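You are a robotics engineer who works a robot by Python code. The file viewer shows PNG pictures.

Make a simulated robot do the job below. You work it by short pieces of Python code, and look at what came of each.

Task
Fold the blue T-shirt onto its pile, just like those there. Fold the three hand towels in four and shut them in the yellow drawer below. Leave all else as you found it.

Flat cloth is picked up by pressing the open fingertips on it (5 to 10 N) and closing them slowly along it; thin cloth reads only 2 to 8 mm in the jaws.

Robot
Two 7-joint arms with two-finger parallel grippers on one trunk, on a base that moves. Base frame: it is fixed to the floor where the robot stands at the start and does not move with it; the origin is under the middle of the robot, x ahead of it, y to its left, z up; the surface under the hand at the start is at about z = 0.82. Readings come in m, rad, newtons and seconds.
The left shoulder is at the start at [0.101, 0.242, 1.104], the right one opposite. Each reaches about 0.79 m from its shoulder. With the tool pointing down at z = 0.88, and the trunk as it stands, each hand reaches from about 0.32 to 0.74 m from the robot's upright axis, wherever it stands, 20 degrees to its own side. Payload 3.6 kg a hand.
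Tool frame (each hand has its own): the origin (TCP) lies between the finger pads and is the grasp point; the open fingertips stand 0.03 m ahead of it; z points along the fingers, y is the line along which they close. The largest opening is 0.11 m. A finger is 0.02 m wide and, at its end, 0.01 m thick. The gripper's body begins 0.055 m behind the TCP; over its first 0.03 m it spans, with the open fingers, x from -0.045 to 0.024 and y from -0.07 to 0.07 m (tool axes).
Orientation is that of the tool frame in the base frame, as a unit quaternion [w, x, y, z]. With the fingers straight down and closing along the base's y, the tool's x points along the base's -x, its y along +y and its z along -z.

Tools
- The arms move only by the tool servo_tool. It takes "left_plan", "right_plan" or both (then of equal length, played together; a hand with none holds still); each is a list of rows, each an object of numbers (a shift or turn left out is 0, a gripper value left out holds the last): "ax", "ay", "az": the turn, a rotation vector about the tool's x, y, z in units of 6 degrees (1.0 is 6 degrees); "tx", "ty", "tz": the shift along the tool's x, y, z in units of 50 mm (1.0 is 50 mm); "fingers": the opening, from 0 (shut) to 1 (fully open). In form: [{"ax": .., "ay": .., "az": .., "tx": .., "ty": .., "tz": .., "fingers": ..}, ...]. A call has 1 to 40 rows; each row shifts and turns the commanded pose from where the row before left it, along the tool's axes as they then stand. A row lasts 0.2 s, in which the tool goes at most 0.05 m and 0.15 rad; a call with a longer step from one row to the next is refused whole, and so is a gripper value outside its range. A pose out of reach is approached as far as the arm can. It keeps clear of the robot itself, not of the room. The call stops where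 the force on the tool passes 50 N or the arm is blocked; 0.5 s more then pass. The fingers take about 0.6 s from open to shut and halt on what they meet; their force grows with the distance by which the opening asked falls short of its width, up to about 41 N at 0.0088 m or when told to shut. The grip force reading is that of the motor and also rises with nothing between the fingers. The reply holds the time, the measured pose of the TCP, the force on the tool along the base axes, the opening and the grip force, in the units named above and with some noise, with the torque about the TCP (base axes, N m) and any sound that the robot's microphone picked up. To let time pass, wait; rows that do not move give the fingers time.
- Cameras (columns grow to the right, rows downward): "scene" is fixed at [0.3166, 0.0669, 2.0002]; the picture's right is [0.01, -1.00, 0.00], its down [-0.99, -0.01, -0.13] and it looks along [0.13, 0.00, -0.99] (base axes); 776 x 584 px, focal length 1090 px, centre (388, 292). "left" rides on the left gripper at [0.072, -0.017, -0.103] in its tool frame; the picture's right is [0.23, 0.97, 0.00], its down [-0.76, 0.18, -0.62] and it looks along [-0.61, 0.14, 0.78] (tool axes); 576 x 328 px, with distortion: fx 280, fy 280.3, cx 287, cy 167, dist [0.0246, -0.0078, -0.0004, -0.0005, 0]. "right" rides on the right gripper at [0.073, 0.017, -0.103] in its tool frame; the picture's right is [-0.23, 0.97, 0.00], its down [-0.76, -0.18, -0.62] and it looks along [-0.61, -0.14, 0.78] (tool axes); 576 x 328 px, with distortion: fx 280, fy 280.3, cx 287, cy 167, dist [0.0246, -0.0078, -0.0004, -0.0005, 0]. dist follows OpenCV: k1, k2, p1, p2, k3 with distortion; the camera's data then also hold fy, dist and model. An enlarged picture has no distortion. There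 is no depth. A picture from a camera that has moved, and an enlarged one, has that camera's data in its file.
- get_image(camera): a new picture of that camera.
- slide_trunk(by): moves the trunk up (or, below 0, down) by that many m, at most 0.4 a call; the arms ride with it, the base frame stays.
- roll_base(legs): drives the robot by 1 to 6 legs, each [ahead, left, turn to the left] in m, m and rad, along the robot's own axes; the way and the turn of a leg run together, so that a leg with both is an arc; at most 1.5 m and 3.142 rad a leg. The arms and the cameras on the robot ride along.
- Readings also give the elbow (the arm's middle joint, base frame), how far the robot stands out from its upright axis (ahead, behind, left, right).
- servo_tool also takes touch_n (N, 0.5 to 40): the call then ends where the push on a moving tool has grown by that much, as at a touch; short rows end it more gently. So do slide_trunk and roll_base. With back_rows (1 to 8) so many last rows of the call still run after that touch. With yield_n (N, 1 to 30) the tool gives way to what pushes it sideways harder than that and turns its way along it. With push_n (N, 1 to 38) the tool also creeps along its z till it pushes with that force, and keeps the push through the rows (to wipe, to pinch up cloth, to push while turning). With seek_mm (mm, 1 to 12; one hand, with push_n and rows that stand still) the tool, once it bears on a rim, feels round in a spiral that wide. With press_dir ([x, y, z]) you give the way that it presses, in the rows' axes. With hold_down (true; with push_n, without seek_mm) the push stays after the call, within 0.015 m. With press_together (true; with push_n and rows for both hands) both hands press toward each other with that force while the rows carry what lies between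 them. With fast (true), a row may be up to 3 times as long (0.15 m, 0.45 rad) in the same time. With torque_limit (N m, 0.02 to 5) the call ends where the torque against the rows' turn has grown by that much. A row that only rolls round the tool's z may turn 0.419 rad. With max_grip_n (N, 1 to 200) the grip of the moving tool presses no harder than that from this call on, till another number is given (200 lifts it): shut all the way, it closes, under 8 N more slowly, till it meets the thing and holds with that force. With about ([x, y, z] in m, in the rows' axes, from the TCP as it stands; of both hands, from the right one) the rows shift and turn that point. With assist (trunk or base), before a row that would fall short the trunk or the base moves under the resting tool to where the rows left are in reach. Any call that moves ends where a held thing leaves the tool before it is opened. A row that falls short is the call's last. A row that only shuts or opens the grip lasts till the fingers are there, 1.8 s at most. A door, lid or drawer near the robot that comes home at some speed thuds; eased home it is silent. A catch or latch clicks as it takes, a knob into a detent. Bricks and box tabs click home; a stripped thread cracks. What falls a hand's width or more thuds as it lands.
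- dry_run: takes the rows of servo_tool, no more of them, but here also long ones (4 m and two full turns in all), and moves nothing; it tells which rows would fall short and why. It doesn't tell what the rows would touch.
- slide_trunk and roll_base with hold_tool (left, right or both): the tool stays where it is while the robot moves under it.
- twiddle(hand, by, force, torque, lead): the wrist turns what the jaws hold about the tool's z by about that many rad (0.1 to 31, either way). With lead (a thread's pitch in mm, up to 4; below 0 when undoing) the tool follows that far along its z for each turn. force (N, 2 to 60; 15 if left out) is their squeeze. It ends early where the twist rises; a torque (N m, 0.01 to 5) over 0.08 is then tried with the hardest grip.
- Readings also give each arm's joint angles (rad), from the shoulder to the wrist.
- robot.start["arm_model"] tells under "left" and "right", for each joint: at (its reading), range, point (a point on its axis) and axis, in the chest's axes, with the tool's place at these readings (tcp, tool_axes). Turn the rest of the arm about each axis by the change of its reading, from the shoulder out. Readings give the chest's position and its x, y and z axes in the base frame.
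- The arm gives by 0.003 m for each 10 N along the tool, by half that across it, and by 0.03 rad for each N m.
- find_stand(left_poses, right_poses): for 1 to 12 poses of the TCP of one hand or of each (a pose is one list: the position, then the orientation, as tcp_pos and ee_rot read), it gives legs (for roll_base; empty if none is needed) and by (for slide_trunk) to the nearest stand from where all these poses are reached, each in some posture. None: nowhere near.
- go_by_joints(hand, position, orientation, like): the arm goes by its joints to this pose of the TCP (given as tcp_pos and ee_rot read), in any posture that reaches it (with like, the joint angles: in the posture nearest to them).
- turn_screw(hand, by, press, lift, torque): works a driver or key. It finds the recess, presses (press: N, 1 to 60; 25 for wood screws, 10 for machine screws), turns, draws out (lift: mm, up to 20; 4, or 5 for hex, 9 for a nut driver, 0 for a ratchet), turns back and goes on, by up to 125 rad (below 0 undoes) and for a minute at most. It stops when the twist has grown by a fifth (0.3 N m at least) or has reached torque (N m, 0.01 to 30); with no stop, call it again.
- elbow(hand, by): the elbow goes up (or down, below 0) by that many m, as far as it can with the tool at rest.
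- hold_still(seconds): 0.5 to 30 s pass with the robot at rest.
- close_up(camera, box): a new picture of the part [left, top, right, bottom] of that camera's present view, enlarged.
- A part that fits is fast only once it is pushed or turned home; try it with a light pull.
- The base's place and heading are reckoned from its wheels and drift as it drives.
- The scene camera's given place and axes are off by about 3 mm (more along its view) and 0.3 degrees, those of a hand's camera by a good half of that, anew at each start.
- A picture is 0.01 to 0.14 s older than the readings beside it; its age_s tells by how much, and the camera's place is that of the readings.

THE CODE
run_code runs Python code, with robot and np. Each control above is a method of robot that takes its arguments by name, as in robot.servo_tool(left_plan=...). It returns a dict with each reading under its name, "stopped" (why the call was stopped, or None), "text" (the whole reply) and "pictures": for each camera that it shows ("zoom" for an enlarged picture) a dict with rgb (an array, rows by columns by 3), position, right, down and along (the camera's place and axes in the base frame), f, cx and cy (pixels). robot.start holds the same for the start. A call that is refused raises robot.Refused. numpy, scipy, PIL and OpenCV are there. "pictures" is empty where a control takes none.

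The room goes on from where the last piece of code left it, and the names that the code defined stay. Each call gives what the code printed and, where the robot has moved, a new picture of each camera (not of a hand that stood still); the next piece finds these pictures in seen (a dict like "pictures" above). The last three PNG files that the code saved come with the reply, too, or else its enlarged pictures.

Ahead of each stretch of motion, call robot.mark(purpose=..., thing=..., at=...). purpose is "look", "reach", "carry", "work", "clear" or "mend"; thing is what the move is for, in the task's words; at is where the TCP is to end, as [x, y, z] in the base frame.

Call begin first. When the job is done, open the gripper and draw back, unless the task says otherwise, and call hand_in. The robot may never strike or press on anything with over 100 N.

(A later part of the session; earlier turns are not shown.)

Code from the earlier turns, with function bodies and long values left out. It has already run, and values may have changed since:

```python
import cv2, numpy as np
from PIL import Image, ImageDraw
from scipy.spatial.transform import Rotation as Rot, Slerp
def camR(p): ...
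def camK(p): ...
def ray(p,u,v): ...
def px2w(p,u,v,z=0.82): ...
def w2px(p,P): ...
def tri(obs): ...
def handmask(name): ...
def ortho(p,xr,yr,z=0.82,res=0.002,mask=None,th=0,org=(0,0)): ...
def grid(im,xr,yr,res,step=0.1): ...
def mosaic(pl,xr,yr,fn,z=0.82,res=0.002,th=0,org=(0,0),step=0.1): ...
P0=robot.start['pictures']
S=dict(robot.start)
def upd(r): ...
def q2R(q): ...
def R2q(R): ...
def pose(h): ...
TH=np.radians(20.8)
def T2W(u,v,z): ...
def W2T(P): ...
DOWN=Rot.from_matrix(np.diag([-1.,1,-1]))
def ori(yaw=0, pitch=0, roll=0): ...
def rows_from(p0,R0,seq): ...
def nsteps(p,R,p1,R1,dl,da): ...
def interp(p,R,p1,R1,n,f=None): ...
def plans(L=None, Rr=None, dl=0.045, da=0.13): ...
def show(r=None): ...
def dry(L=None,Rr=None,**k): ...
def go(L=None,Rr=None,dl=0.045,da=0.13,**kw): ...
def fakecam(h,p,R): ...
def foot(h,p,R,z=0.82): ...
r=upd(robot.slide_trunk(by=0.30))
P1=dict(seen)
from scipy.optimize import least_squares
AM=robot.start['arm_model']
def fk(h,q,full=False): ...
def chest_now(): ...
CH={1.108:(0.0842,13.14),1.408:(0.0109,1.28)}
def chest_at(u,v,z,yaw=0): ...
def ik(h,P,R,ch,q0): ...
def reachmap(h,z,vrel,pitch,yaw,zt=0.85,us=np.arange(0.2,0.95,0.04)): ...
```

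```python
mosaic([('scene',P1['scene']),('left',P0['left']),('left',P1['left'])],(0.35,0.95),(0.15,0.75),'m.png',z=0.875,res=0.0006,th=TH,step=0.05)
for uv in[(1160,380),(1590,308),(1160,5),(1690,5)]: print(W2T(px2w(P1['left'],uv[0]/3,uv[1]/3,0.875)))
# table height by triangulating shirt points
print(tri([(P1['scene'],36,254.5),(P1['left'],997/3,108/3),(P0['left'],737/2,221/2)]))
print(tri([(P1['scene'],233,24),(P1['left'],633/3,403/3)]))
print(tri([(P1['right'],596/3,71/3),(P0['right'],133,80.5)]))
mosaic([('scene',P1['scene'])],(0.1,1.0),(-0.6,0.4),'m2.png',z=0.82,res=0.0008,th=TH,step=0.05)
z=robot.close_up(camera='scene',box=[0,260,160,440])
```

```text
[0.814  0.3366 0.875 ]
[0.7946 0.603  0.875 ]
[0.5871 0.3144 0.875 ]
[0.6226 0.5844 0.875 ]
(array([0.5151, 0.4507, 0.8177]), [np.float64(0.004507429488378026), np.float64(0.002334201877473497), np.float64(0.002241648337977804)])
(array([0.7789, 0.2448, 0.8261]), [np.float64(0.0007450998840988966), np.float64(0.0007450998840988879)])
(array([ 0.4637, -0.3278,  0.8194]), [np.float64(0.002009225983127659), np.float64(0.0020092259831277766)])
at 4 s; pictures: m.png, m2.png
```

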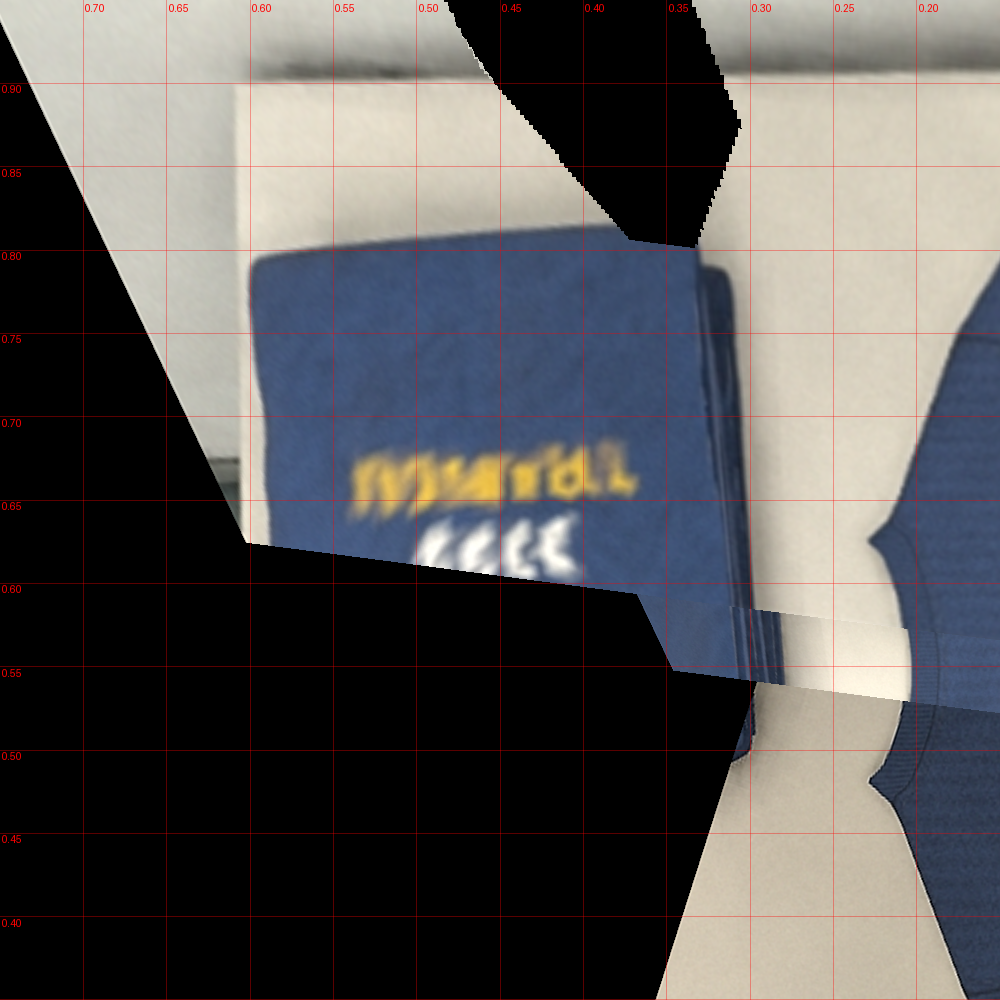

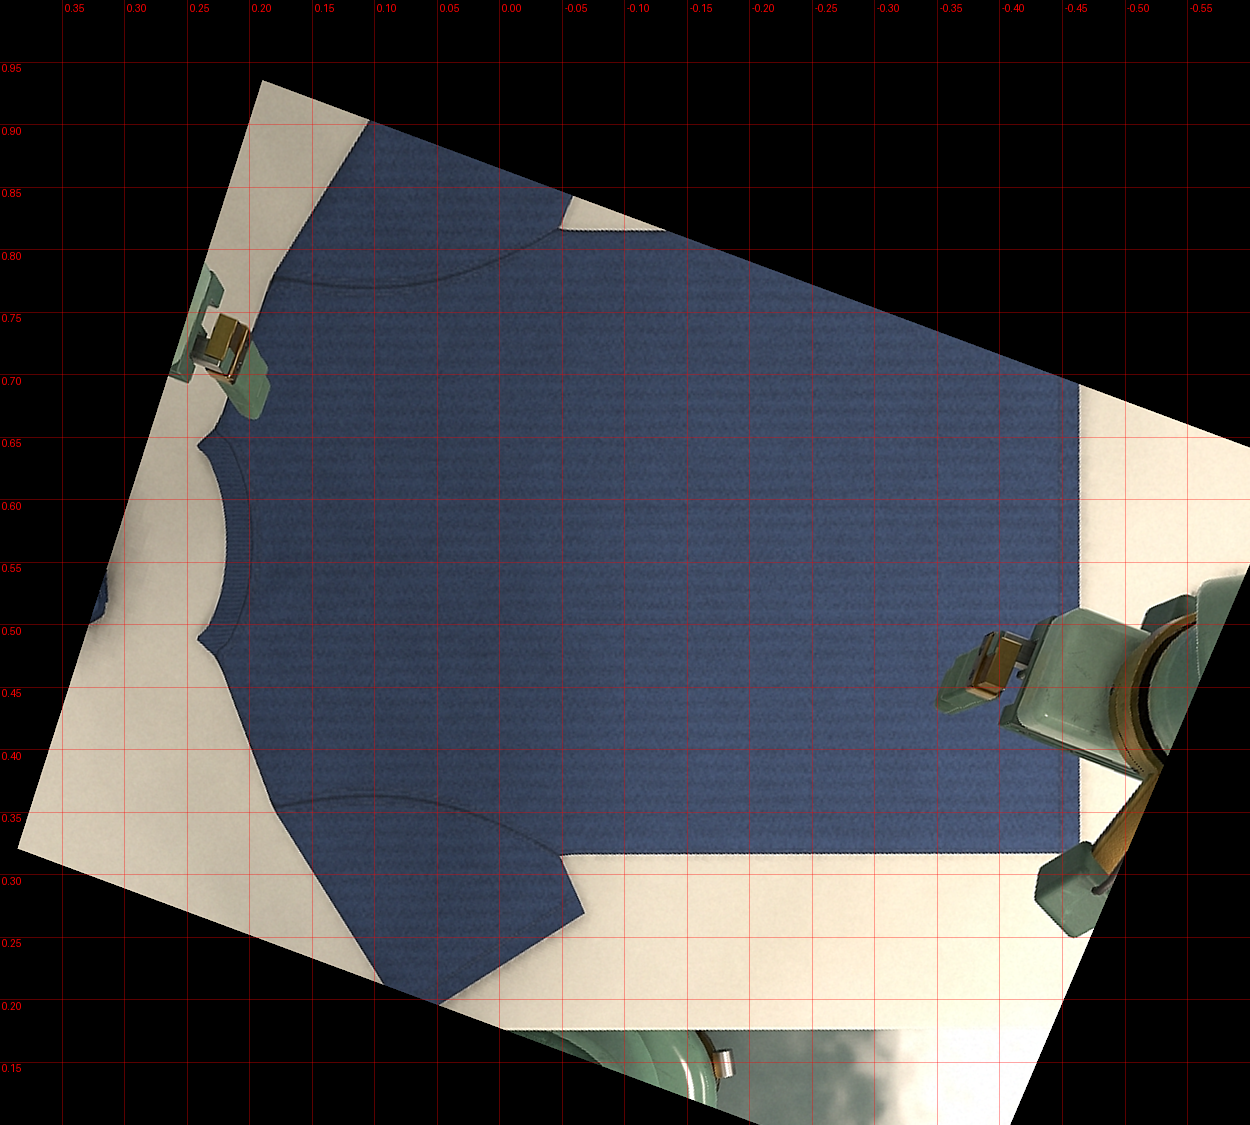

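```python
def ikpath(h,path,ch,q0,verbose=False):
    q=np.array(q0,float); errs=[]; qs=[]
    for P,R in path:
        q,e=ik(h,P,R,ch,q); errs.append(e); qs.append(q)
    return np.array(errs),np.array(qs)
def dense(wps,dl=0.04,da=0.15):
    out=[wps[0][:2]]
    for a,b in zip(wps[:-1],wps[1:]):
        out+=[x[:2] for x in interp(a[0],a[1],b[0],b[1],nsteps(a[0],a[1],b[0],b[1],dl,da))]
    return out
def relstart(h,bu,bv,zc,src=robot.start):
    p=np.array(src[h+'_tcp_pos']); return (T2W(bu+p[0],bv+p[1],p[2]+zc-1.108),ori(0))
for bu,bv,zc in[(-0.08,-0.22,1.108),(-0.06,-0.25,1.108),(-0.06,-0.22,1.16)]:
    ch=chest_at(bu,bv,zc)
    for h,w in(('left',[(0.22,0.065,0.90),(0.22,0.065,0.85),(0.30,0.065,0.98),(0.43,0.065,1.02),(0.55,0.065,0.96),(0.62,0.065,0.865)]),('right',[(0.345,-0.445,0.90),(0.345,-0.445,0.85),(0.43,-0.445,0.92),(0.50,-0.445,0.865)])):
        wps=[relstart(h,bu,bv,zc)]+[(T2W(*x),ori(-90)) for x in w]
        e,qs=ikpath(h,dense(wps),ch,robot.start[h+'_joint angles'])
        print(bu,bv,zc,h,(e*1000).round(0).astype(int),qs[-1].round(2))
c=fakecam('left',T2W(-0.07+0.4755,-0.22+0.3526,1.277),ori(0))
for x in[(0.49,0.31),(0.48,0.58),(0.81,0.33),(0.79,0.6)]: print(w2px(c,T2W(*x,0.875)))
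```

```text
-0.08 -0.22 1.108 left [ 0  0  0  0  0  0  0  0  0 11 23 35 33 28 19  7  0  0  0  0  0  0  0  0  0  0  0  0  0] [ 1.58  0.19 -0.73  0.37  1.41 -2.   -0.85]
-0.08 -0.22 1.108 right [0 0 0 0 0 0 0 0 0 0 0 0 0 0 0 0 0 0 0 0] [ 1.84  0.67 -1.79  1.5  -2.02  1.65 -1.25]
-0.06 -0.25 1.108 left [ 0  0  0  0  0  0  0  0  4 17 30 42 40 35 27 15  0  0  0  0  0  0  0  0  0  0  0  0  0] [ 1.44  0.32 -0.59  0.7   1.46 -2.22 -0.68]
-0.06 -0.25 1.108 right [0 0 0 0 0 0 0 0 0 0 0 0 0 0 0 0 0 0 0 0] [ 1.84  0.65 -1.78  1.59 -2.04  1.66 -1.13]
-0.06 -0.22 1.16 left [ 0  0  0  0  0  0  0  0  0 11 22 33 26 18 15  8  0  0  0  0  0  0  0  0  0  0  0  0  0] [ 1.46  0.21 -0.83  0.4   1.43 -1.86 -0.9 ]
-0.06 -0.22 1.16 right [0 0 0 0 0 0 0 0 0 0 0 0 0 0 0 0 0 0 0 0] [ 1.7   0.66 -1.8   1.49 -2.05  1.55 -1.19]
(array(370.0181), array(80.2536))
(array(502.2497), array(105.8099))
(array(325.5643), array(201.3909))
(array(425.74), array(213.053))
at 4 s; pictures: none, as the robot has not moved
```

```python
for bu,bv,zc in[(-0.02,-0.19,1.22),(-0.02,-0.19,1.26),(-0.01,-0.19,1.30),(-0.04,-0.19,1.24)]:
    ch=chest_at(bu,bv,zc)
    for h,w in(('left',[(0.22,0.065,0.90),(0.22,0.065,0.85),(0.27,0.065,0.94),(0.43,0.065,1.02),(0.55,0.065,0.96),(0.62,0.065,0.865)]),('right',[(0.345,-0.445,0.90),(0.345,-0.445,0.85),(0.43,-0.445,0.92),(0.50,-0.445,0.865)])):
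        wps=[relstart(h,bu,bv,zc,)]+[(T2W(*x),ori(-90)) for x in w]
        e,qs=ikpath(h,dense(wps),ch,S[h+'_joint angles'])
        print(bu,bv,zc,h,(e*1000).round(0).astype(int),qs[-1].round(2),qs[:,3].max().round(2))
```

```text
-0.02 -0.19 1.22 left [ 0  0  0  0  0  0  0  0  5 16 26 33 21  7 13 15 14  0  0  0  0  0  0  0  0  0  0  0  0] [ 1.28  0.29 -1.01  0.65  1.54 -1.77 -0.75] 2.48
-0.02 -0.19 1.22 right [0 0 0 0 0 0 0 0 0 0 0 0 0 0 0 0 0 0 0 0] [ 1.54  0.74 -1.83  1.53 -2.1   1.41 -1.14] 2.24
-0.02 -0.19 1.26 left [0 0 0 0 0 0 0 0 0 0 4 7 0 0 0 0 0 0 0 0 0 0 0 0 0 0 0 0 4] [ 1.33  0.12 -1.35  0.2   1.75 -1.47 -1.06] 2.48
-0.02 -0.19 1.26 right [0 0 0 0 0 0 0 0 0 0 0 0 0 0 0 0 0 0 0 0] [ 1.43  0.68 -1.82  1.4  -2.09  1.33 -1.17] 2.16
-0.01 -0.19 1.3 left [ 0  0  0  0  0  0  0  0  0  0  0  0  0  0  0  0  0  0  0  0  0  0  0  0  0  0  0  0 15] [ 1.24  0.11 -1.4   0.2   1.74 -1.34 -1.11] 2.41
-0.01 -0.19 1.3 right [0 0 0 0 0 0 0 0 0 0 0 0 0 0 0 0 0 0 0 0] [ 1.32  0.63 -1.82  1.29 -2.09  1.25 -1.18] 2.11
-0.04 -0.19 1.24 left [ 0  0  0  0  0  0  0  0  0  0  3  8  0  0  0  0  0  0  0  0  0  0  0  0  0  0  0  0 10] [ 1.38  0.11 -1.33  0.2   1.74 -1.49 -1.06] 2.48
-0.04 -0.19 1.24 right [0 0 0 0 0 0 0 0 0 0 0 0 0 0 0 0 0 0 0 0] [ 1.49  0.66 -1.82  1.36 -2.06  1.37 -1.22] 2.13
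at 4 s; pictures: none, as the robot has not moved
```

```python
def baseT():
    x,y,h=S['robot x, y, heading']; p=W2T([x,y,0]); return np.array([p[0],p[1],np.degrees(h-TH)])
def leg_to(u,v,yaw=0,frm=None):
    b=baseT() if frm is None else np.array(frm,float); th=np.radians(yaw-b[2]); h=np.radians(b[2])
    d=np.array([u-b[0],v-b[1]]); d=np.array([[np.cos(h),np.sin(h)],[-np.sin(h),np.cos(h)]])@d
    if abs(th)>1e-3:
        V=np.array([[np.sin(th),-(1-np.cos(th))],[1-np.cos(th),np.sin(th)]])/th; d=np.linalg.solve(V,d)
    return [float(d[0]),float(d[1]),float(th)]
robot.mark(purpose='reach',thing='blue T-shirt',at=list(T2W(0.455,0.16,1.277)))
lg=leg_to(-0.02,-0.19); print(lg)
r=upd(robot.roll_base(legs=[lg])); print(r['text']); print(baseT()); show()
```

```text
[0.01668825798078245, -0.19192275444463053, 0.36202848441482055]
t: 6.0
left_tcp_pos: [0.3681, 0.3158, 1.2772]
left_ee_rot: [0.001, -0.186, 0.983, -0.001]
left_ft_force: [0.0, 0.2, 0.0]
left_moment: [0.0, 0.0, 0.0]
left_width: 0.1099
left_grasp_force: 0.0
left_joint angles: [1.672, 0.995, -1.492, 1.581, 2.346, -2.121, 1.332]
left_elbow: [0.084, 0.3503, 1.425]
right_tcp_pos: [0.5254, -0.1551, 1.3345]
right_ee_rot: [0.002, -0.177, 0.984, -0.001]
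right_ft_force: [-0.1, 0.1, 0.6]
right_moment: [0.0, -0.02, -0.01]
right_width: 0.1099
right_grasp_force: 0.0
right_joint angles: [2.07, 0.538, -1.862, 1.644, -1.747, 1.827, -2.674]
right_elbow: [0.449, -0.4371, 1.5299]
trunk travel left (down, up): [-0.521, 0.242]
robot x, y, heading: [0.055, -0.1853, 0.365]
stands out: [0.53, 0.3, 0.56, 0.45]
chest position: [0.0579, -0.1793, 1.4077]
chest axes: [[0.9341, 0.3563, -0.0218], [-0.3565, 0.9343, -0.0016], [0.0198, 0.0093, 0.9998]]
[-0.0144 -0.1928  0.113 ]
left T [0.4563 0.1645 1.2772] z [ 0. -0. -1.] fw [1.   0.01 0.  ] w 0.1099 g 0.0 F [0.0, 0.2, 0.0]
right T [ 0.4361 -0.3316  1.3345] z [ 0. -0. -1.] fw [ 1.   -0.01  0.  ] w 0.1099 g 0.0 F [-0.1, 0.1, 0.6]
t 6.0 stopped None base [0.055, -0.1853, 0.365] trunk [-0.521, 0.242]
at 6 s; pictures: scene, right, left
```

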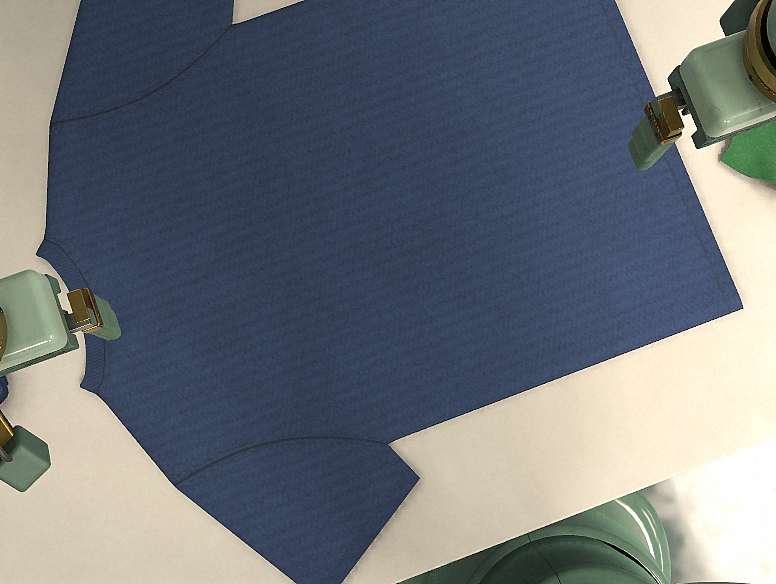

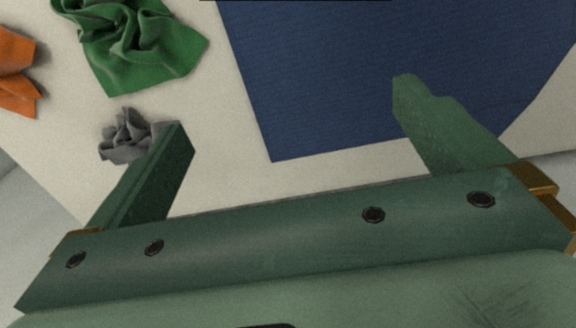

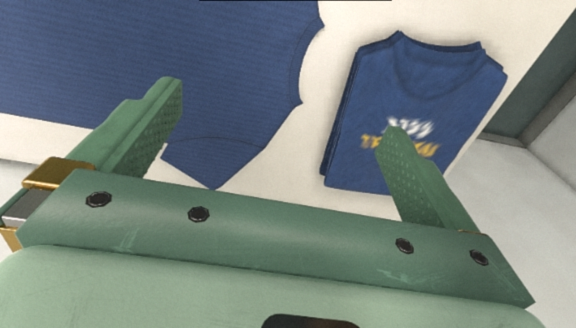

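```python
P2=dict(seen)
z=robot.close_up(camera='left',box=[300,10,530,210]); Z=z['pictures']['zoom']; print({k:v for k,v in Z.items() if k!='rgb'},Z['rgb'].shape)
Image.fromarray(Z['rgb']).save('z.png')
mosaic([('left',P1['left']),('zoom',Z)],(0.40,0.90),(0.2,0.7),'m.png',z=0.875,res=0.0005,th=TH,step=0.05)
mosaic([('left',P2['left']),('right',P2['right']),('scene',P2['scene'])],(0,1.2),(-1.4,1.0),'m2.png',res=0.0015,th=TH)
```

```text
{'position': array([0.3062, 0.2739, 1.38  ]), 'right': array([-0.5671,  0.8236, -0.0038]), 'down': array([0.6422, 0.4452, 0.6239]), 'along': array([ 0.5156,  0.3514, -0.7814]), 'f': 460.1, 'cx': 97.3, 'cy': 255.7, 'age_s': 0.12} (326, 576, 3)
at 6 s; pictures: z.png, m.png, m2.png
```

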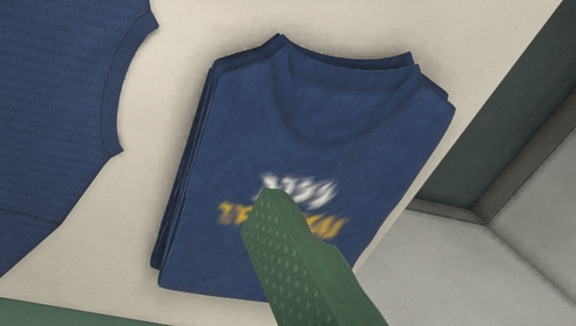

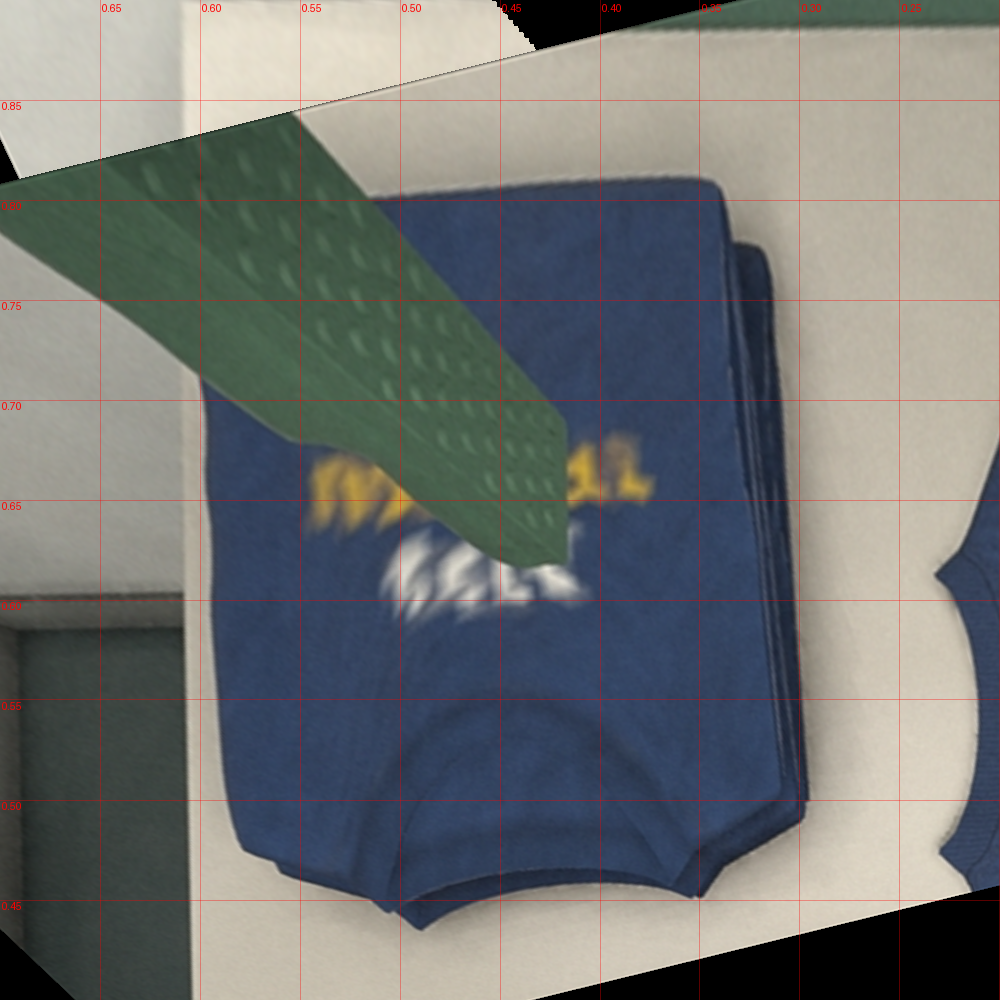

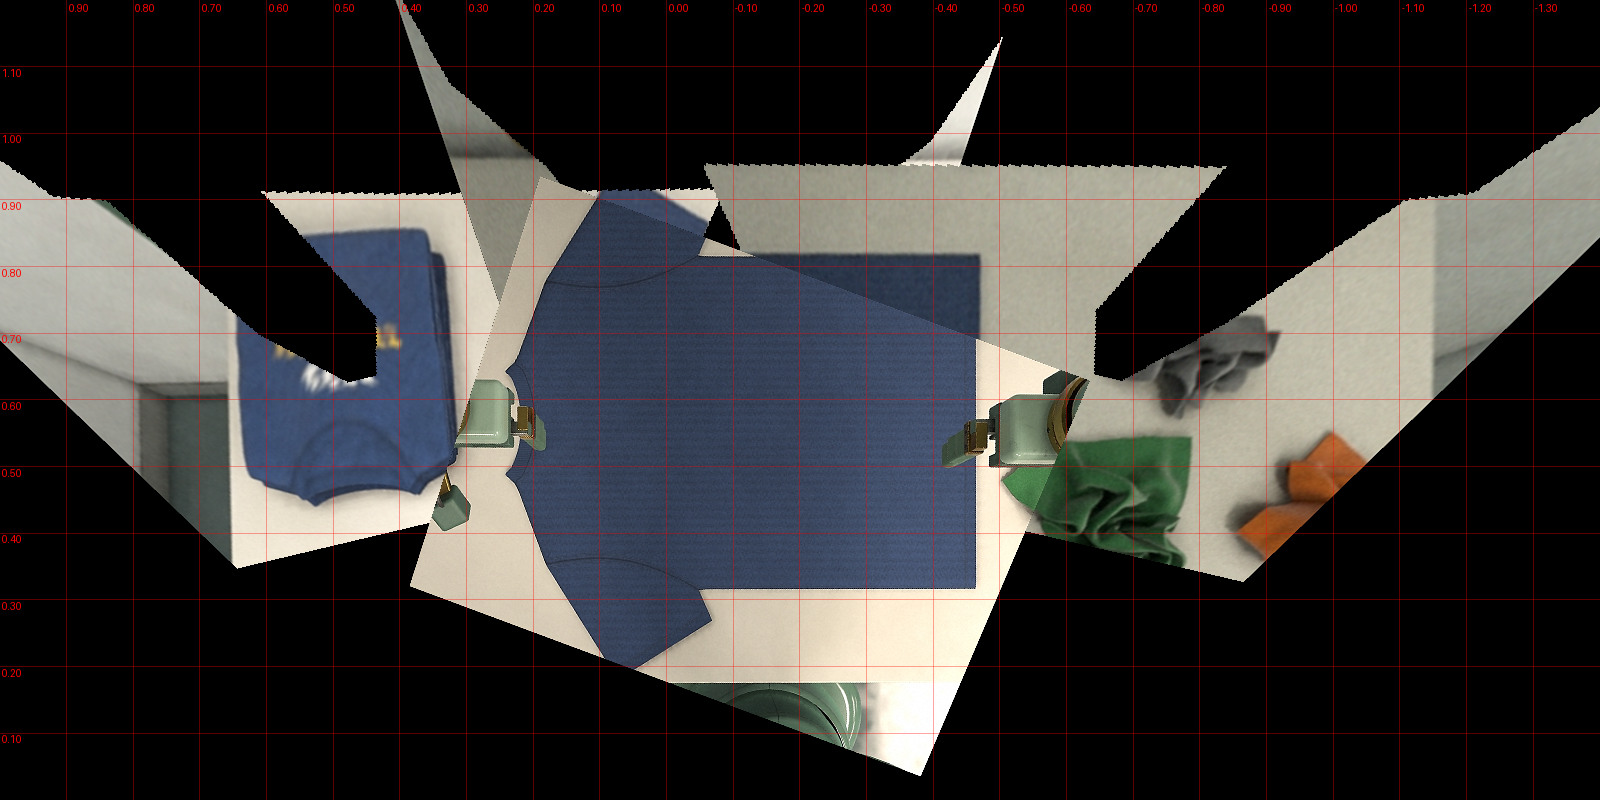

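```python
robot.mark(purpose='reach',thing='blue T-shirt, near sleeve and hem corner',at=list(T2W(0.223,0.066,0.885)))
r=upd(robot.slide_trunk(by=-0.125)); print(S['chest position'],S['chest axes'],W2T(S['chest position']))
L=[(T2W(0.223,0.066,0.885),ori(-90),0.46)]; Rr=[(T2W(0.352,-0.450,0.885),ori(-90),0.46)]
show()
d=dry(L,Rr)
dry(L+[(T2W(0.223,0.066,0.85),None),(T2W(0.248,0.066,0.85),None),(T2W(0.28,0.066,0.94),None),(T2W(0.43,0.066,1.02),None),(T2W(0.55,0.066,0.96),None),(T2W(0.62,0.066,0.865),None)],None)
```

```text
[0.0755, -0.1743, 1.2834] [[0.932, 0.3546, -0.0747], [-0.3556, 0.9346, -0.0001], [0.0697, 0.0266, 0.9972]] [ 0.0087 -0.1898  1.2834]
left T [0.456  0.1627 1.1537] z [ 0. -0. -1.] fw [1.   0.01 0.  ] w 0.1099 g 0.0 F [0.1, -0.1, 0.0]
right T [ 0.4354 -0.3334  1.2104] z [ 0.01  0.   -1.  ] fw [ 1.   -0.01  0.01] w 0.1099 g 0.0 F [0.3, 0.1, 0.2]
t 8.1 stopped None base [0.0548, -0.185, 0.363] trunk [-0.396, 0.367]
13 rows: every row is in reach
28 rows: left hand would fall short: row 28 (row 28: the arm is stretched; short by 0.036 m and 0.0 rad; the last pose is in reach with the trunk moved by -0.15 m; with assist the robot looks for a place from which the rows are in reach)
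at 8 s; pictures: scene, right, left
```

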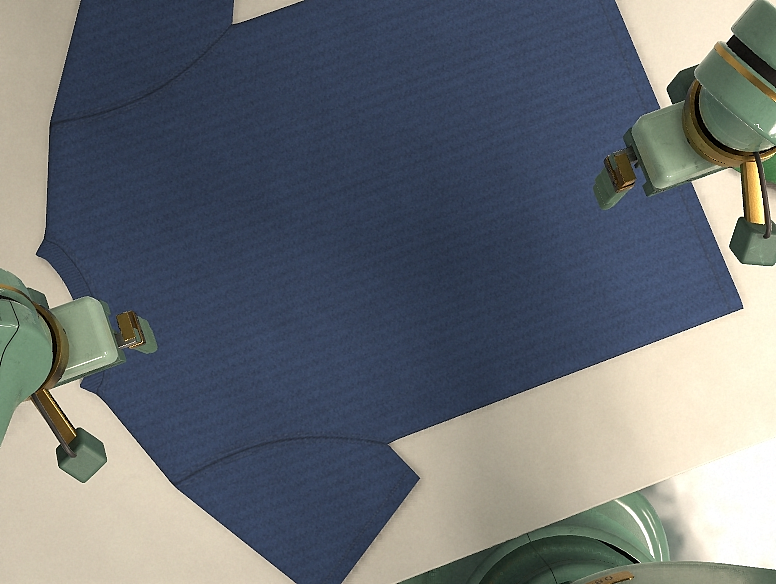

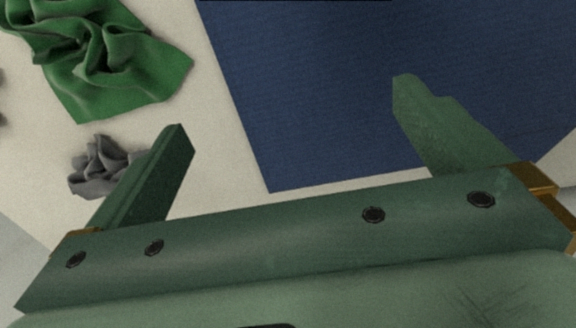

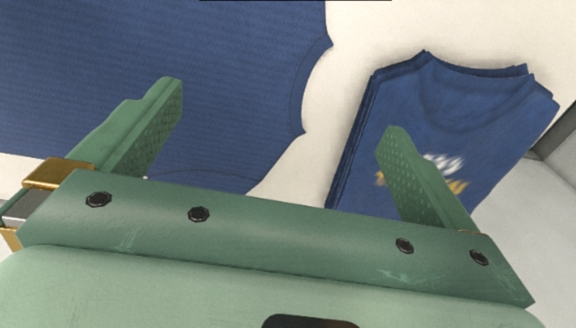

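```python
CH[1.283]=(0.024,4.29)
r=go(L,Rr); show()
def view(fn='v.png',xr=(0.1,1.0),yr=(-0.6,0.4),res=0.0009,p=None,z=0.82):
    p=p or robot.get_image(camera='scene')['pictures']['scene']
    mosaic([('scene',p)],xr,yr,fn,z=z,res=res,th=TH,step=0.05); return p
def handview(h,fn=None,z=0.82,half=0.12,res=0.0004,p=None):
    p=p or robot.get_image(camera=h)['pictures'][h]
    P,R=pose(h); c=W2T(P); xr=(c[0]-half,c[0]+half); yr=(c[1]-half,c[1]+half)
    im,m=ortho(p,xr,yr,z,res,None,TH); im[~m]=0
    I=grid(im,xr,yr,res,0.02); d=ImageDraw.Draw(I)
    w=S[h+'_width']/2
    for s in(-1,1):
        pts=[W2T(P+R.apply([x,s*y,0.03])) for x,y in((-.01,w),(.01,w),(.01,w+.01),(-.01,w+.01),(-.01,w))]
        d.line([((yr[1]-q[1])/res,(xr[1]-q[0])/res) for q in pts],fill=(255,255,0))
    I.save(fn or h+'_o.png'); return p
handview('left',p=r['pictures']['left']);handview('right',p=r['pictures']['right'])
```

```text
left T [0.2226 0.0662 0.8843] z [-0.  0. -1.] fw [-0. -1. -0.] w 0.0506 g 0.1 F [0.1, 0.1, 0.1]
right T [ 0.3513 -0.4503  0.8839] z [-0. -0. -1.] fw [ 0. -1.  0.] w 0.0508 g 0.1 F [0.1, 0.2, 0.4]
t 11.3 stopped None base [0.0548, -0.185, 0.363] trunk [-0.396, 0.367]
Traceback (most recent call last):
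  File "code13", line 17, in <module>
    handview('left',p=r['pictures']['left']);handview('right',p=r['pictures']['right'])
                      ~~~~~~~~~~~~~^^^^^^^^
KeyError: 'left'
at 11 s; pictures: scene, right, left
```

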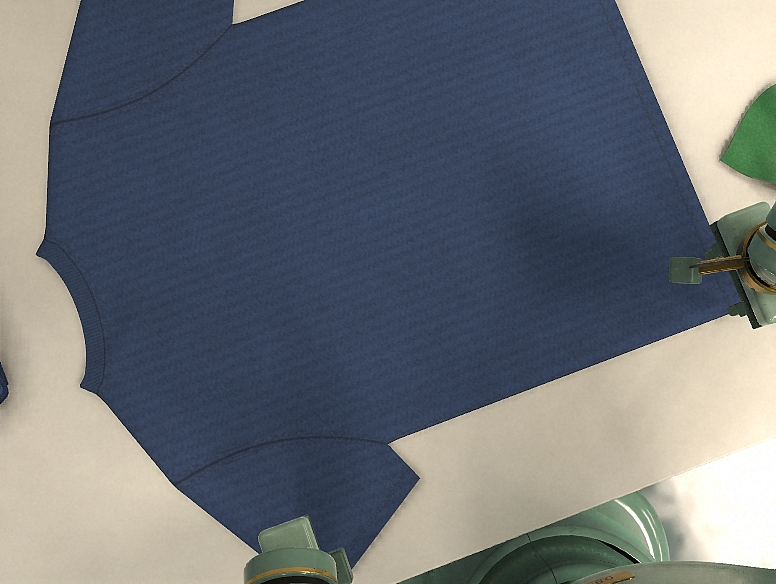

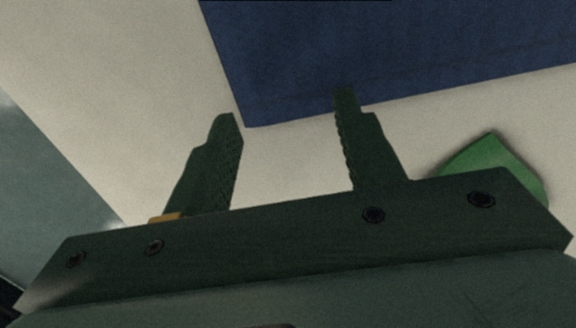

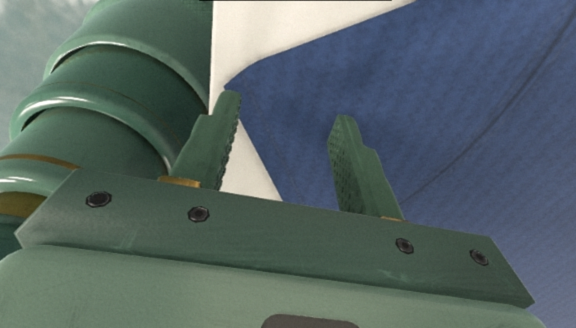

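```python
handview('left',p=seen['left'],half=0.1);handview('right',p=seen['right'],half=0.1)
a=np.hstack([np.array(Image.open('left_o.png')),np.array(Image.open('right_o.png'))]); Image.fromarray(a).save('both.png')
import os; os.remove('left_o.png'); os.remove('right_o.png')
```

```text
at 11 s; pictures: both.png
```

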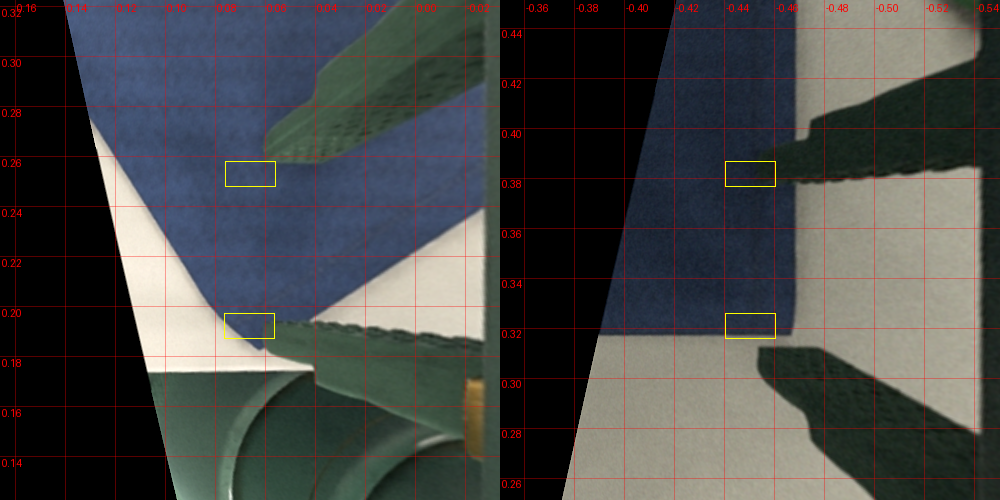

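```python
def pinch(hs,keep,push=7,n=8,pre=4,post=3):
    # keep[h]: table-frame direction toward the finger that stays put (None: both close evenly)
    pl={}
    for h in hs:
        P,R=pose(h); w=S[h+'_width']; f0=w/0.11
        k=keep.get(h)
        dy=0.0
        if k is not None:
            dy=float(R.inv().apply(T2W(k[0],k[1],0))[1])*(w-0.004)/2/n/0.05
        pl[h+'_plan']=[dict(tz=0.0) for _ in range(pre)]+[dict(ty=dy,fingers=float(f0*(1-(i+1)/n))) for i in range(n)]+[dict(fingers=0.0) for _ in range(post)]
    return upd(robot.servo_tool(**pl,push_n=push))
robot.mark(purpose='reach',thing='blue T-shirt, near sleeve and hem corner',at=list(T2W(0.247,0.064,0.85)))
r=go([(T2W(0.224,0.064,0.856),ori(-90))],[(T2W(0.354,-0.452,0.856),ori(-90))]); show()
r=pinch(['left','right'],{'left':(1,0),'right':(1,0)},pre=5); print(r['text']); show()
```

```text
left T [0.2234 0.064  0.8566] z [-0.  0. -1.] fw [ 0. -1. -0.] w 0.0506 g 0.1 F [0.1, 0.0, 0.0]
right T [ 0.3541 -0.4523  0.8561] z [-0.  0. -1.] fw [ 0. -1. -0.] w 0.0508 g 0.1 F [-0.1, 0.0, 0.3]
t 12.0 stopped None base [0.0548, -0.185, 0.363] trunk [-0.396, 0.367]
t: 15.4
left_tcp_pos: [0.2069, 0.1469, 0.8538]
left_ee_rot: [0.001, 0.568, 0.823, 0.001]
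left_ft_force: [-1.5, -0.7, 6.9]
left_mean force: [-1.57, -0.72, 6.99]
left_moment: [-0.03, 0.06, 0.0]
left_width: 0.003
left_grasp_force: 38.6
left_joint angles: [0.913, 1.073, -1.688, 2.21, 1.206, -1.44, 0.148]
left_elbow: [0.0349, 0.3469, 1.163]
right_tcp_pos: [0.513, -0.289, 0.8527]
right_ee_rot: [-0.002, 0.568, 0.823, 0.002]
right_ft_force: [-1.4, -0.7, 6.0]
right_mean force: [-1.42, -0.69, 6.02]
right_moment: [-0.01, 0.0, -0.01]
right_width: 0.0069
right_grasp_force: 4.5
right_joint angles: [1.29, 0.873, -1.902, 1.784, -2.307, 1.229, -0.852]
right_elbow: [0.4501, -0.5268, 1.196]
left joints allow a turn about the tool's z of: [3.316, -2.967]
right joints allow a turn about the tool's z of: [4.363, -2.443]
trunk travel left (down, up): [-0.396, 0.367]
robot x, y, heading: [0.0548, -0.185, 0.363]
stands out: [0.45, 0.3, 0.56, 0.54]
chest position: [0.0751, -0.1746, 1.2833]
chest axes: [[0.9321, 0.3546, -0.0743], [-0.3556, 0.9346, 0.0], [0.0694, 0.0264, 0.9972]]
left T [0.2456 0.0639 0.8538] z [ 0. -0. -1.] fw [-0. -1.  0.] w 0.003 g 38.6 F [-1.5, -0.7, 6.9]
right T [ 0.3769 -0.4523  0.8527] z [ 0.    0.01 -1.  ] fw [-0.   -1.   -0.01] w 0.0069 g 4.5 F [-1.4, -0.7, 6.0]
t 15.4 stopped None base [0.0548, -0.185, 0.363] trunk [-0.396, 0.367]
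at 15 s; pictures: scene, right, left
```

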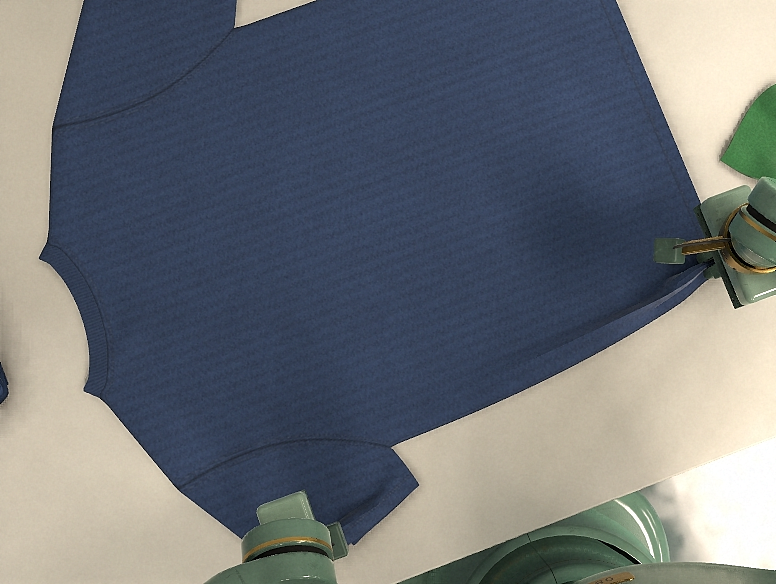

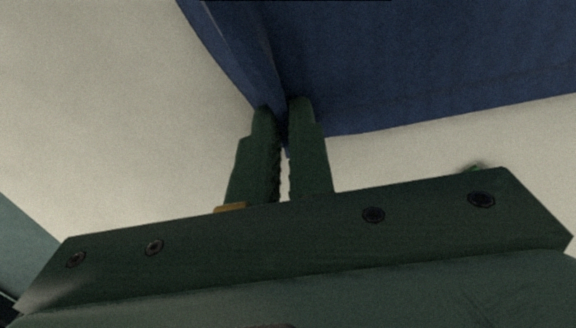

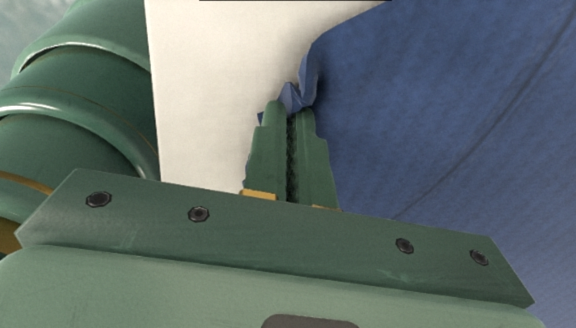

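```python
def o2(yaw=0,lu=0,lv=0):
    return Rot.from_euler('z',TH)*Rot.from_euler('y',-np.radians(lu))*Rot.from_euler('x',np.radians(lv))*Rot.from_euler('z',np.radians(yaw))*DOWN
def tipw(u,v,z,R,f=None): return (T2W(u,v,z)-R.apply([0,0,0.03]),R,f)
def tipT(h):
    P,R=pose(h); return W2T(P+R.apply([0,0,0.03]))
ZT=0.822
def arc(a,b,hgt,n,R0,R1,zend,z0=None):
    a=np.array(a,float);b=np.array(b,float); out=[]; rv=(R0.inv()*R1).as_rotvec(); z0=ZT if z0 is None else z0
    for i in range(1,n+1):
        s=i/n; c=(1-np.cos(np.pi*s))/2; p=a+(b-a)*c
        out.append(tipw(p[0],p[1],z0+(zend-z0)*c+hgt*np.sin(np.pi*s),R0*Rot.from_rotvec(rv*s)))
    return out
tl,tr=tipT('left'),tipT('right'); print(tl,tr)
L=arc(tl[:2],(0.602,0.062),0.125,16,o2(-90),o2(-90,12),0.832)
Rr=arc(tr[:2],(0.472,-0.454),0.04,16,o2(-90),o2(-90,-35),0.832)
d=dry(L,Rr)
g=robot.get_image(camera='right'); print([k for k in g]); print(g['text'][:600])
```

```text
[0.2457 0.0638 0.8238] [ 0.377  -0.4522  0.8227]
16 rows: right hand would fall short: row 15, 16 (row 15: the arm is stretched; short by 0.011 m and 0.035 rad; the last pose is in reach with the trunk moved by -0.15 m; with assist the robot looks for a place from which the rows are in reach)
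['stopped', 'text', 'taken', 'pictures']
taken
at 15 s; pictures: scene
```

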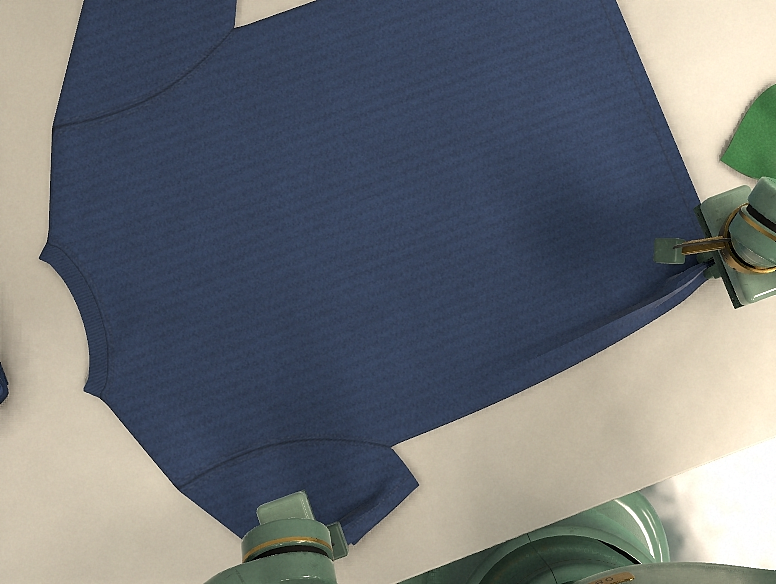

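```python
Rr=arc(tr[:2],(0.472,-0.454),0.04,16,o2(-90),o2(-90,-22),0.832)
d=dry(L,Rr)
robot.mark(purpose='work',thing='blue T-shirt, fold the near side in',at=list(L[-1][0]))
r=go(L[:9],Rr[:9]); show()
```

```text
16 rows: every row is in reach
left T [0.4564 0.0638 0.9773] z [ 0.11 -0.   -0.99] fw [ 0. -1.  0.] w 0.003 g 38.2 F [0.0, 0.0, -0.2]
right T [ 0.441  -0.4527  0.8943] z [-0.21  0.   -0.98] fw [-0. -1. -0.] w 0.0032 g 41.0 F [-0.2, 0.1, 0.0]
t 17.8 stopped None base [0.0547, -0.185, 0.363] trunk [-0.396, 0.367]
at 18 s; pictures: scene, right, left
```

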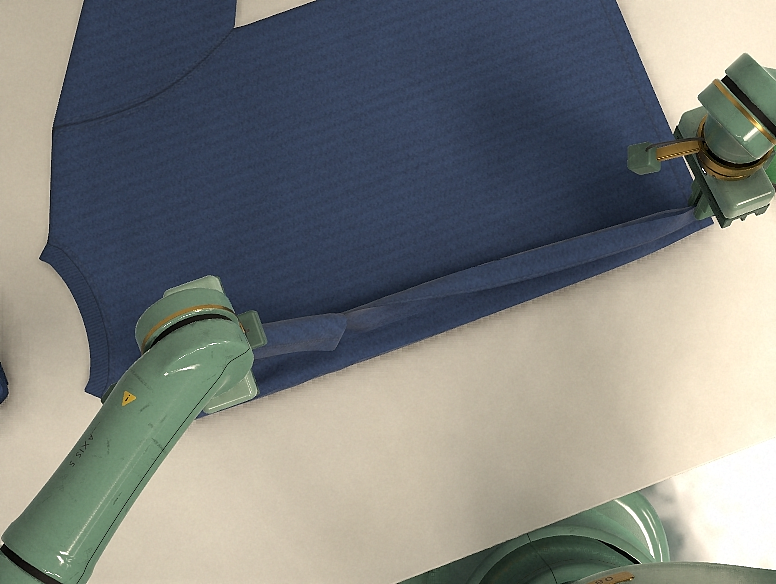

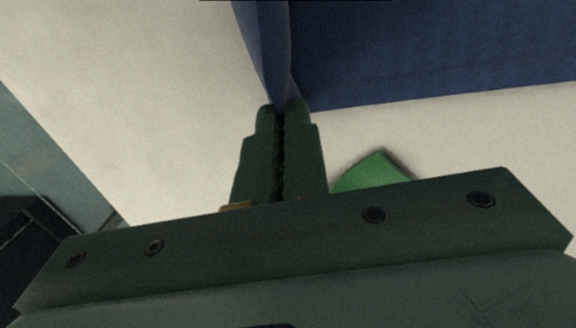

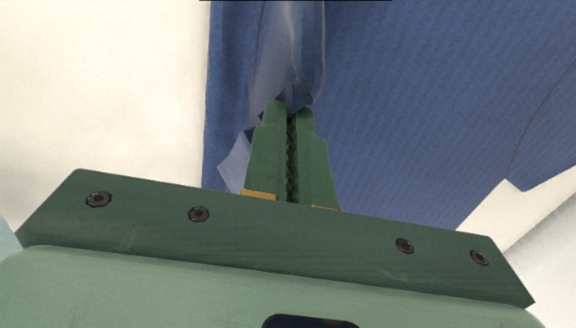

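```python
r=go(L[9:],Rr[9:]); show(); view()
```

```text
left T [0.5963 0.0627 0.8624] z [ 0.21 -0.   -0.98] fw [ 0. -1.  0.] w 0.003 g 38.2 F [-0.1, -0.2, 1.8]
right T [ 0.4834 -0.454   0.8601] z [-0.38 -0.   -0.93] fw [-0. -1.  0.] w 0.0032 g 41.3 F [-0.5, 1.2, 3.7]
t 20.9 stopped None base [0.0548, -0.185, 0.363] trunk [-0.396, 0.367]
at 21 s; pictures: scene, right, left, v.png
```

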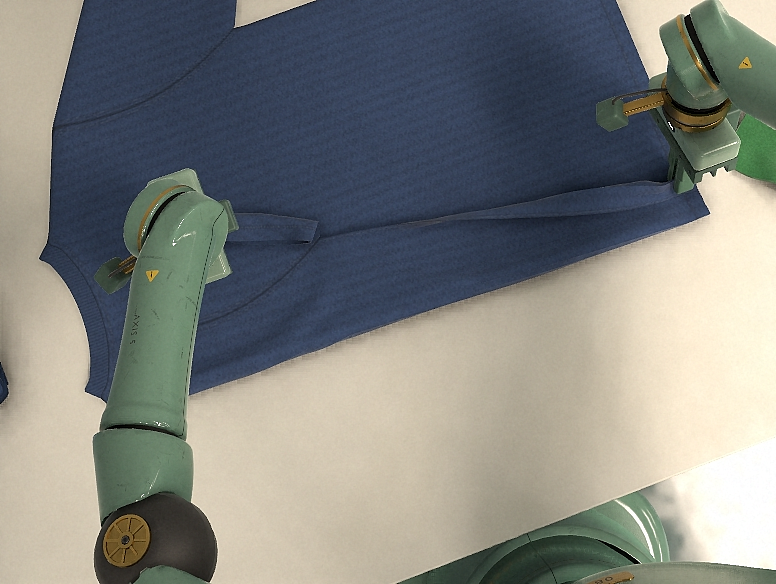

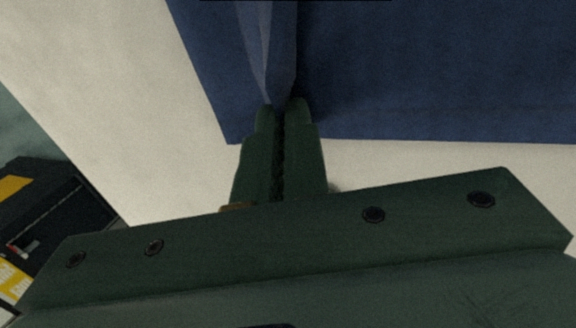

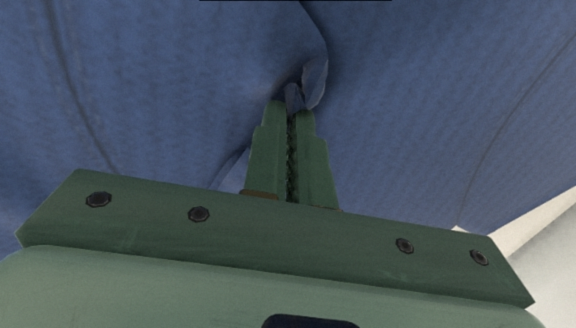

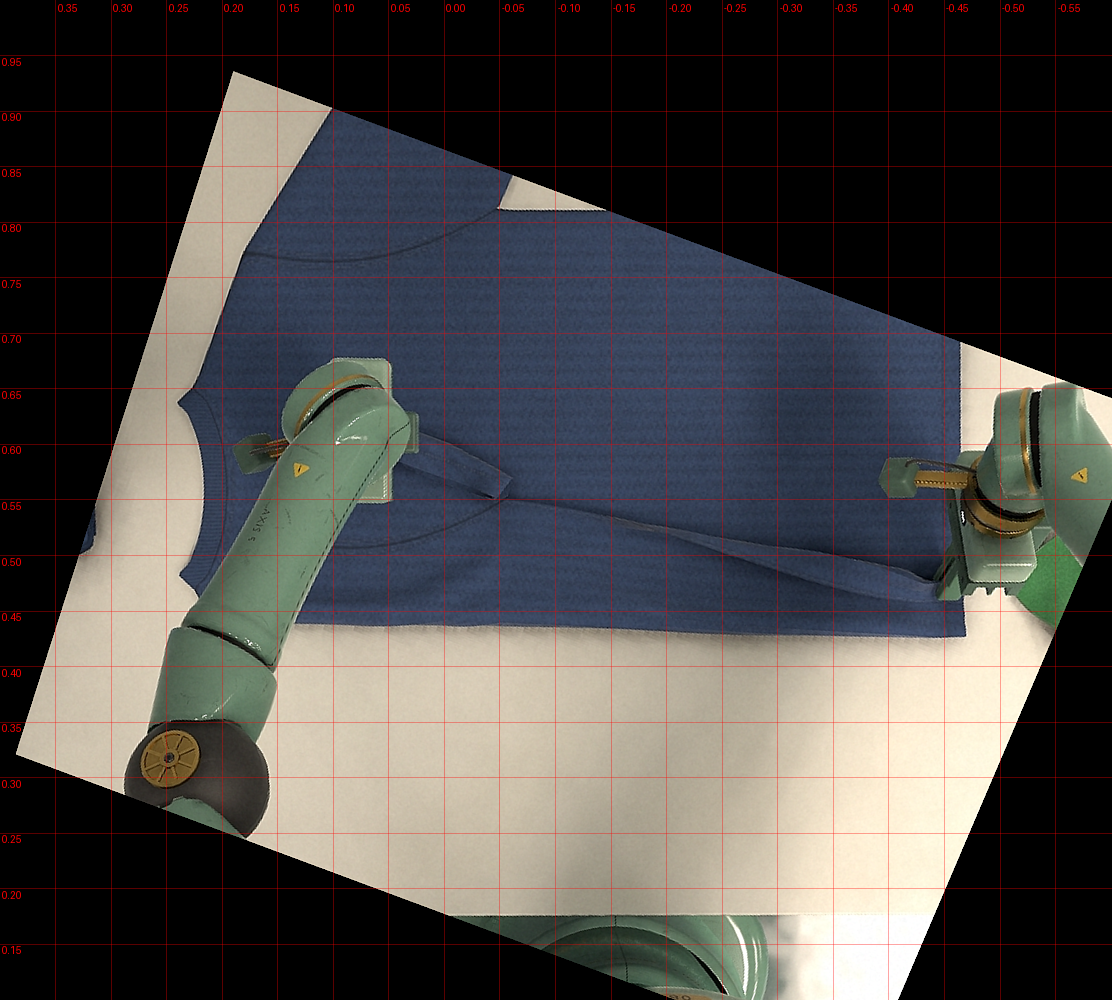

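```python
robot.mark(purpose='clear',thing='blue T-shirt',at=list(T2W(0.50,0.15,0.95)))
L=[tipw(0.612,0.062,0.838,o2(-90,12),0.35),tipw(0.615,0.062,0.842,o2(-90,12),0.46),tipw(0.615,0.062,0.846,o2(-90,12),0.46),tipw(0.605,0.07,0.89,o2(-90,10),0.46),tipw(0.47,0.17,0.93,o2(-90,0),0.46)]
Rr=[tipw(0.480,-0.454,0.838,o2(-90,-22),0.35),tipw(0.485,-0.454,0.845,o2(-90,-20),0.46),tipw(0.488,-0.454,0.85,o2(-90,-18),0.46),tipw(0.495,-0.454,0.89,o2(-90,-10),0.46),tipw(0.47,-0.445,0.93,o2(-90,0),0.46)]
d=dry(L,Rr)
r=go(L,Rr); show(); view()
```

```text
9 rows: every row is in reach
left T [0.47   0.1686 0.9598] z [ 0.  0. -1.] fw [-0. -1. -0.] w 0.0504 g 0.0 F [0.1, 0.1, 0.3]
right T [ 0.4703 -0.4456  0.9596] z [ 0. -0. -1.] fw [-0. -1.  0.] w 0.0501 g 0.1 F [0.4, 0.0, 0.3]
t 23.3 stopped None base [0.0547, -0.185, 0.363] trunk [-0.396, 0.367]
at 23 s; pictures: scene, right, left, v.png
```

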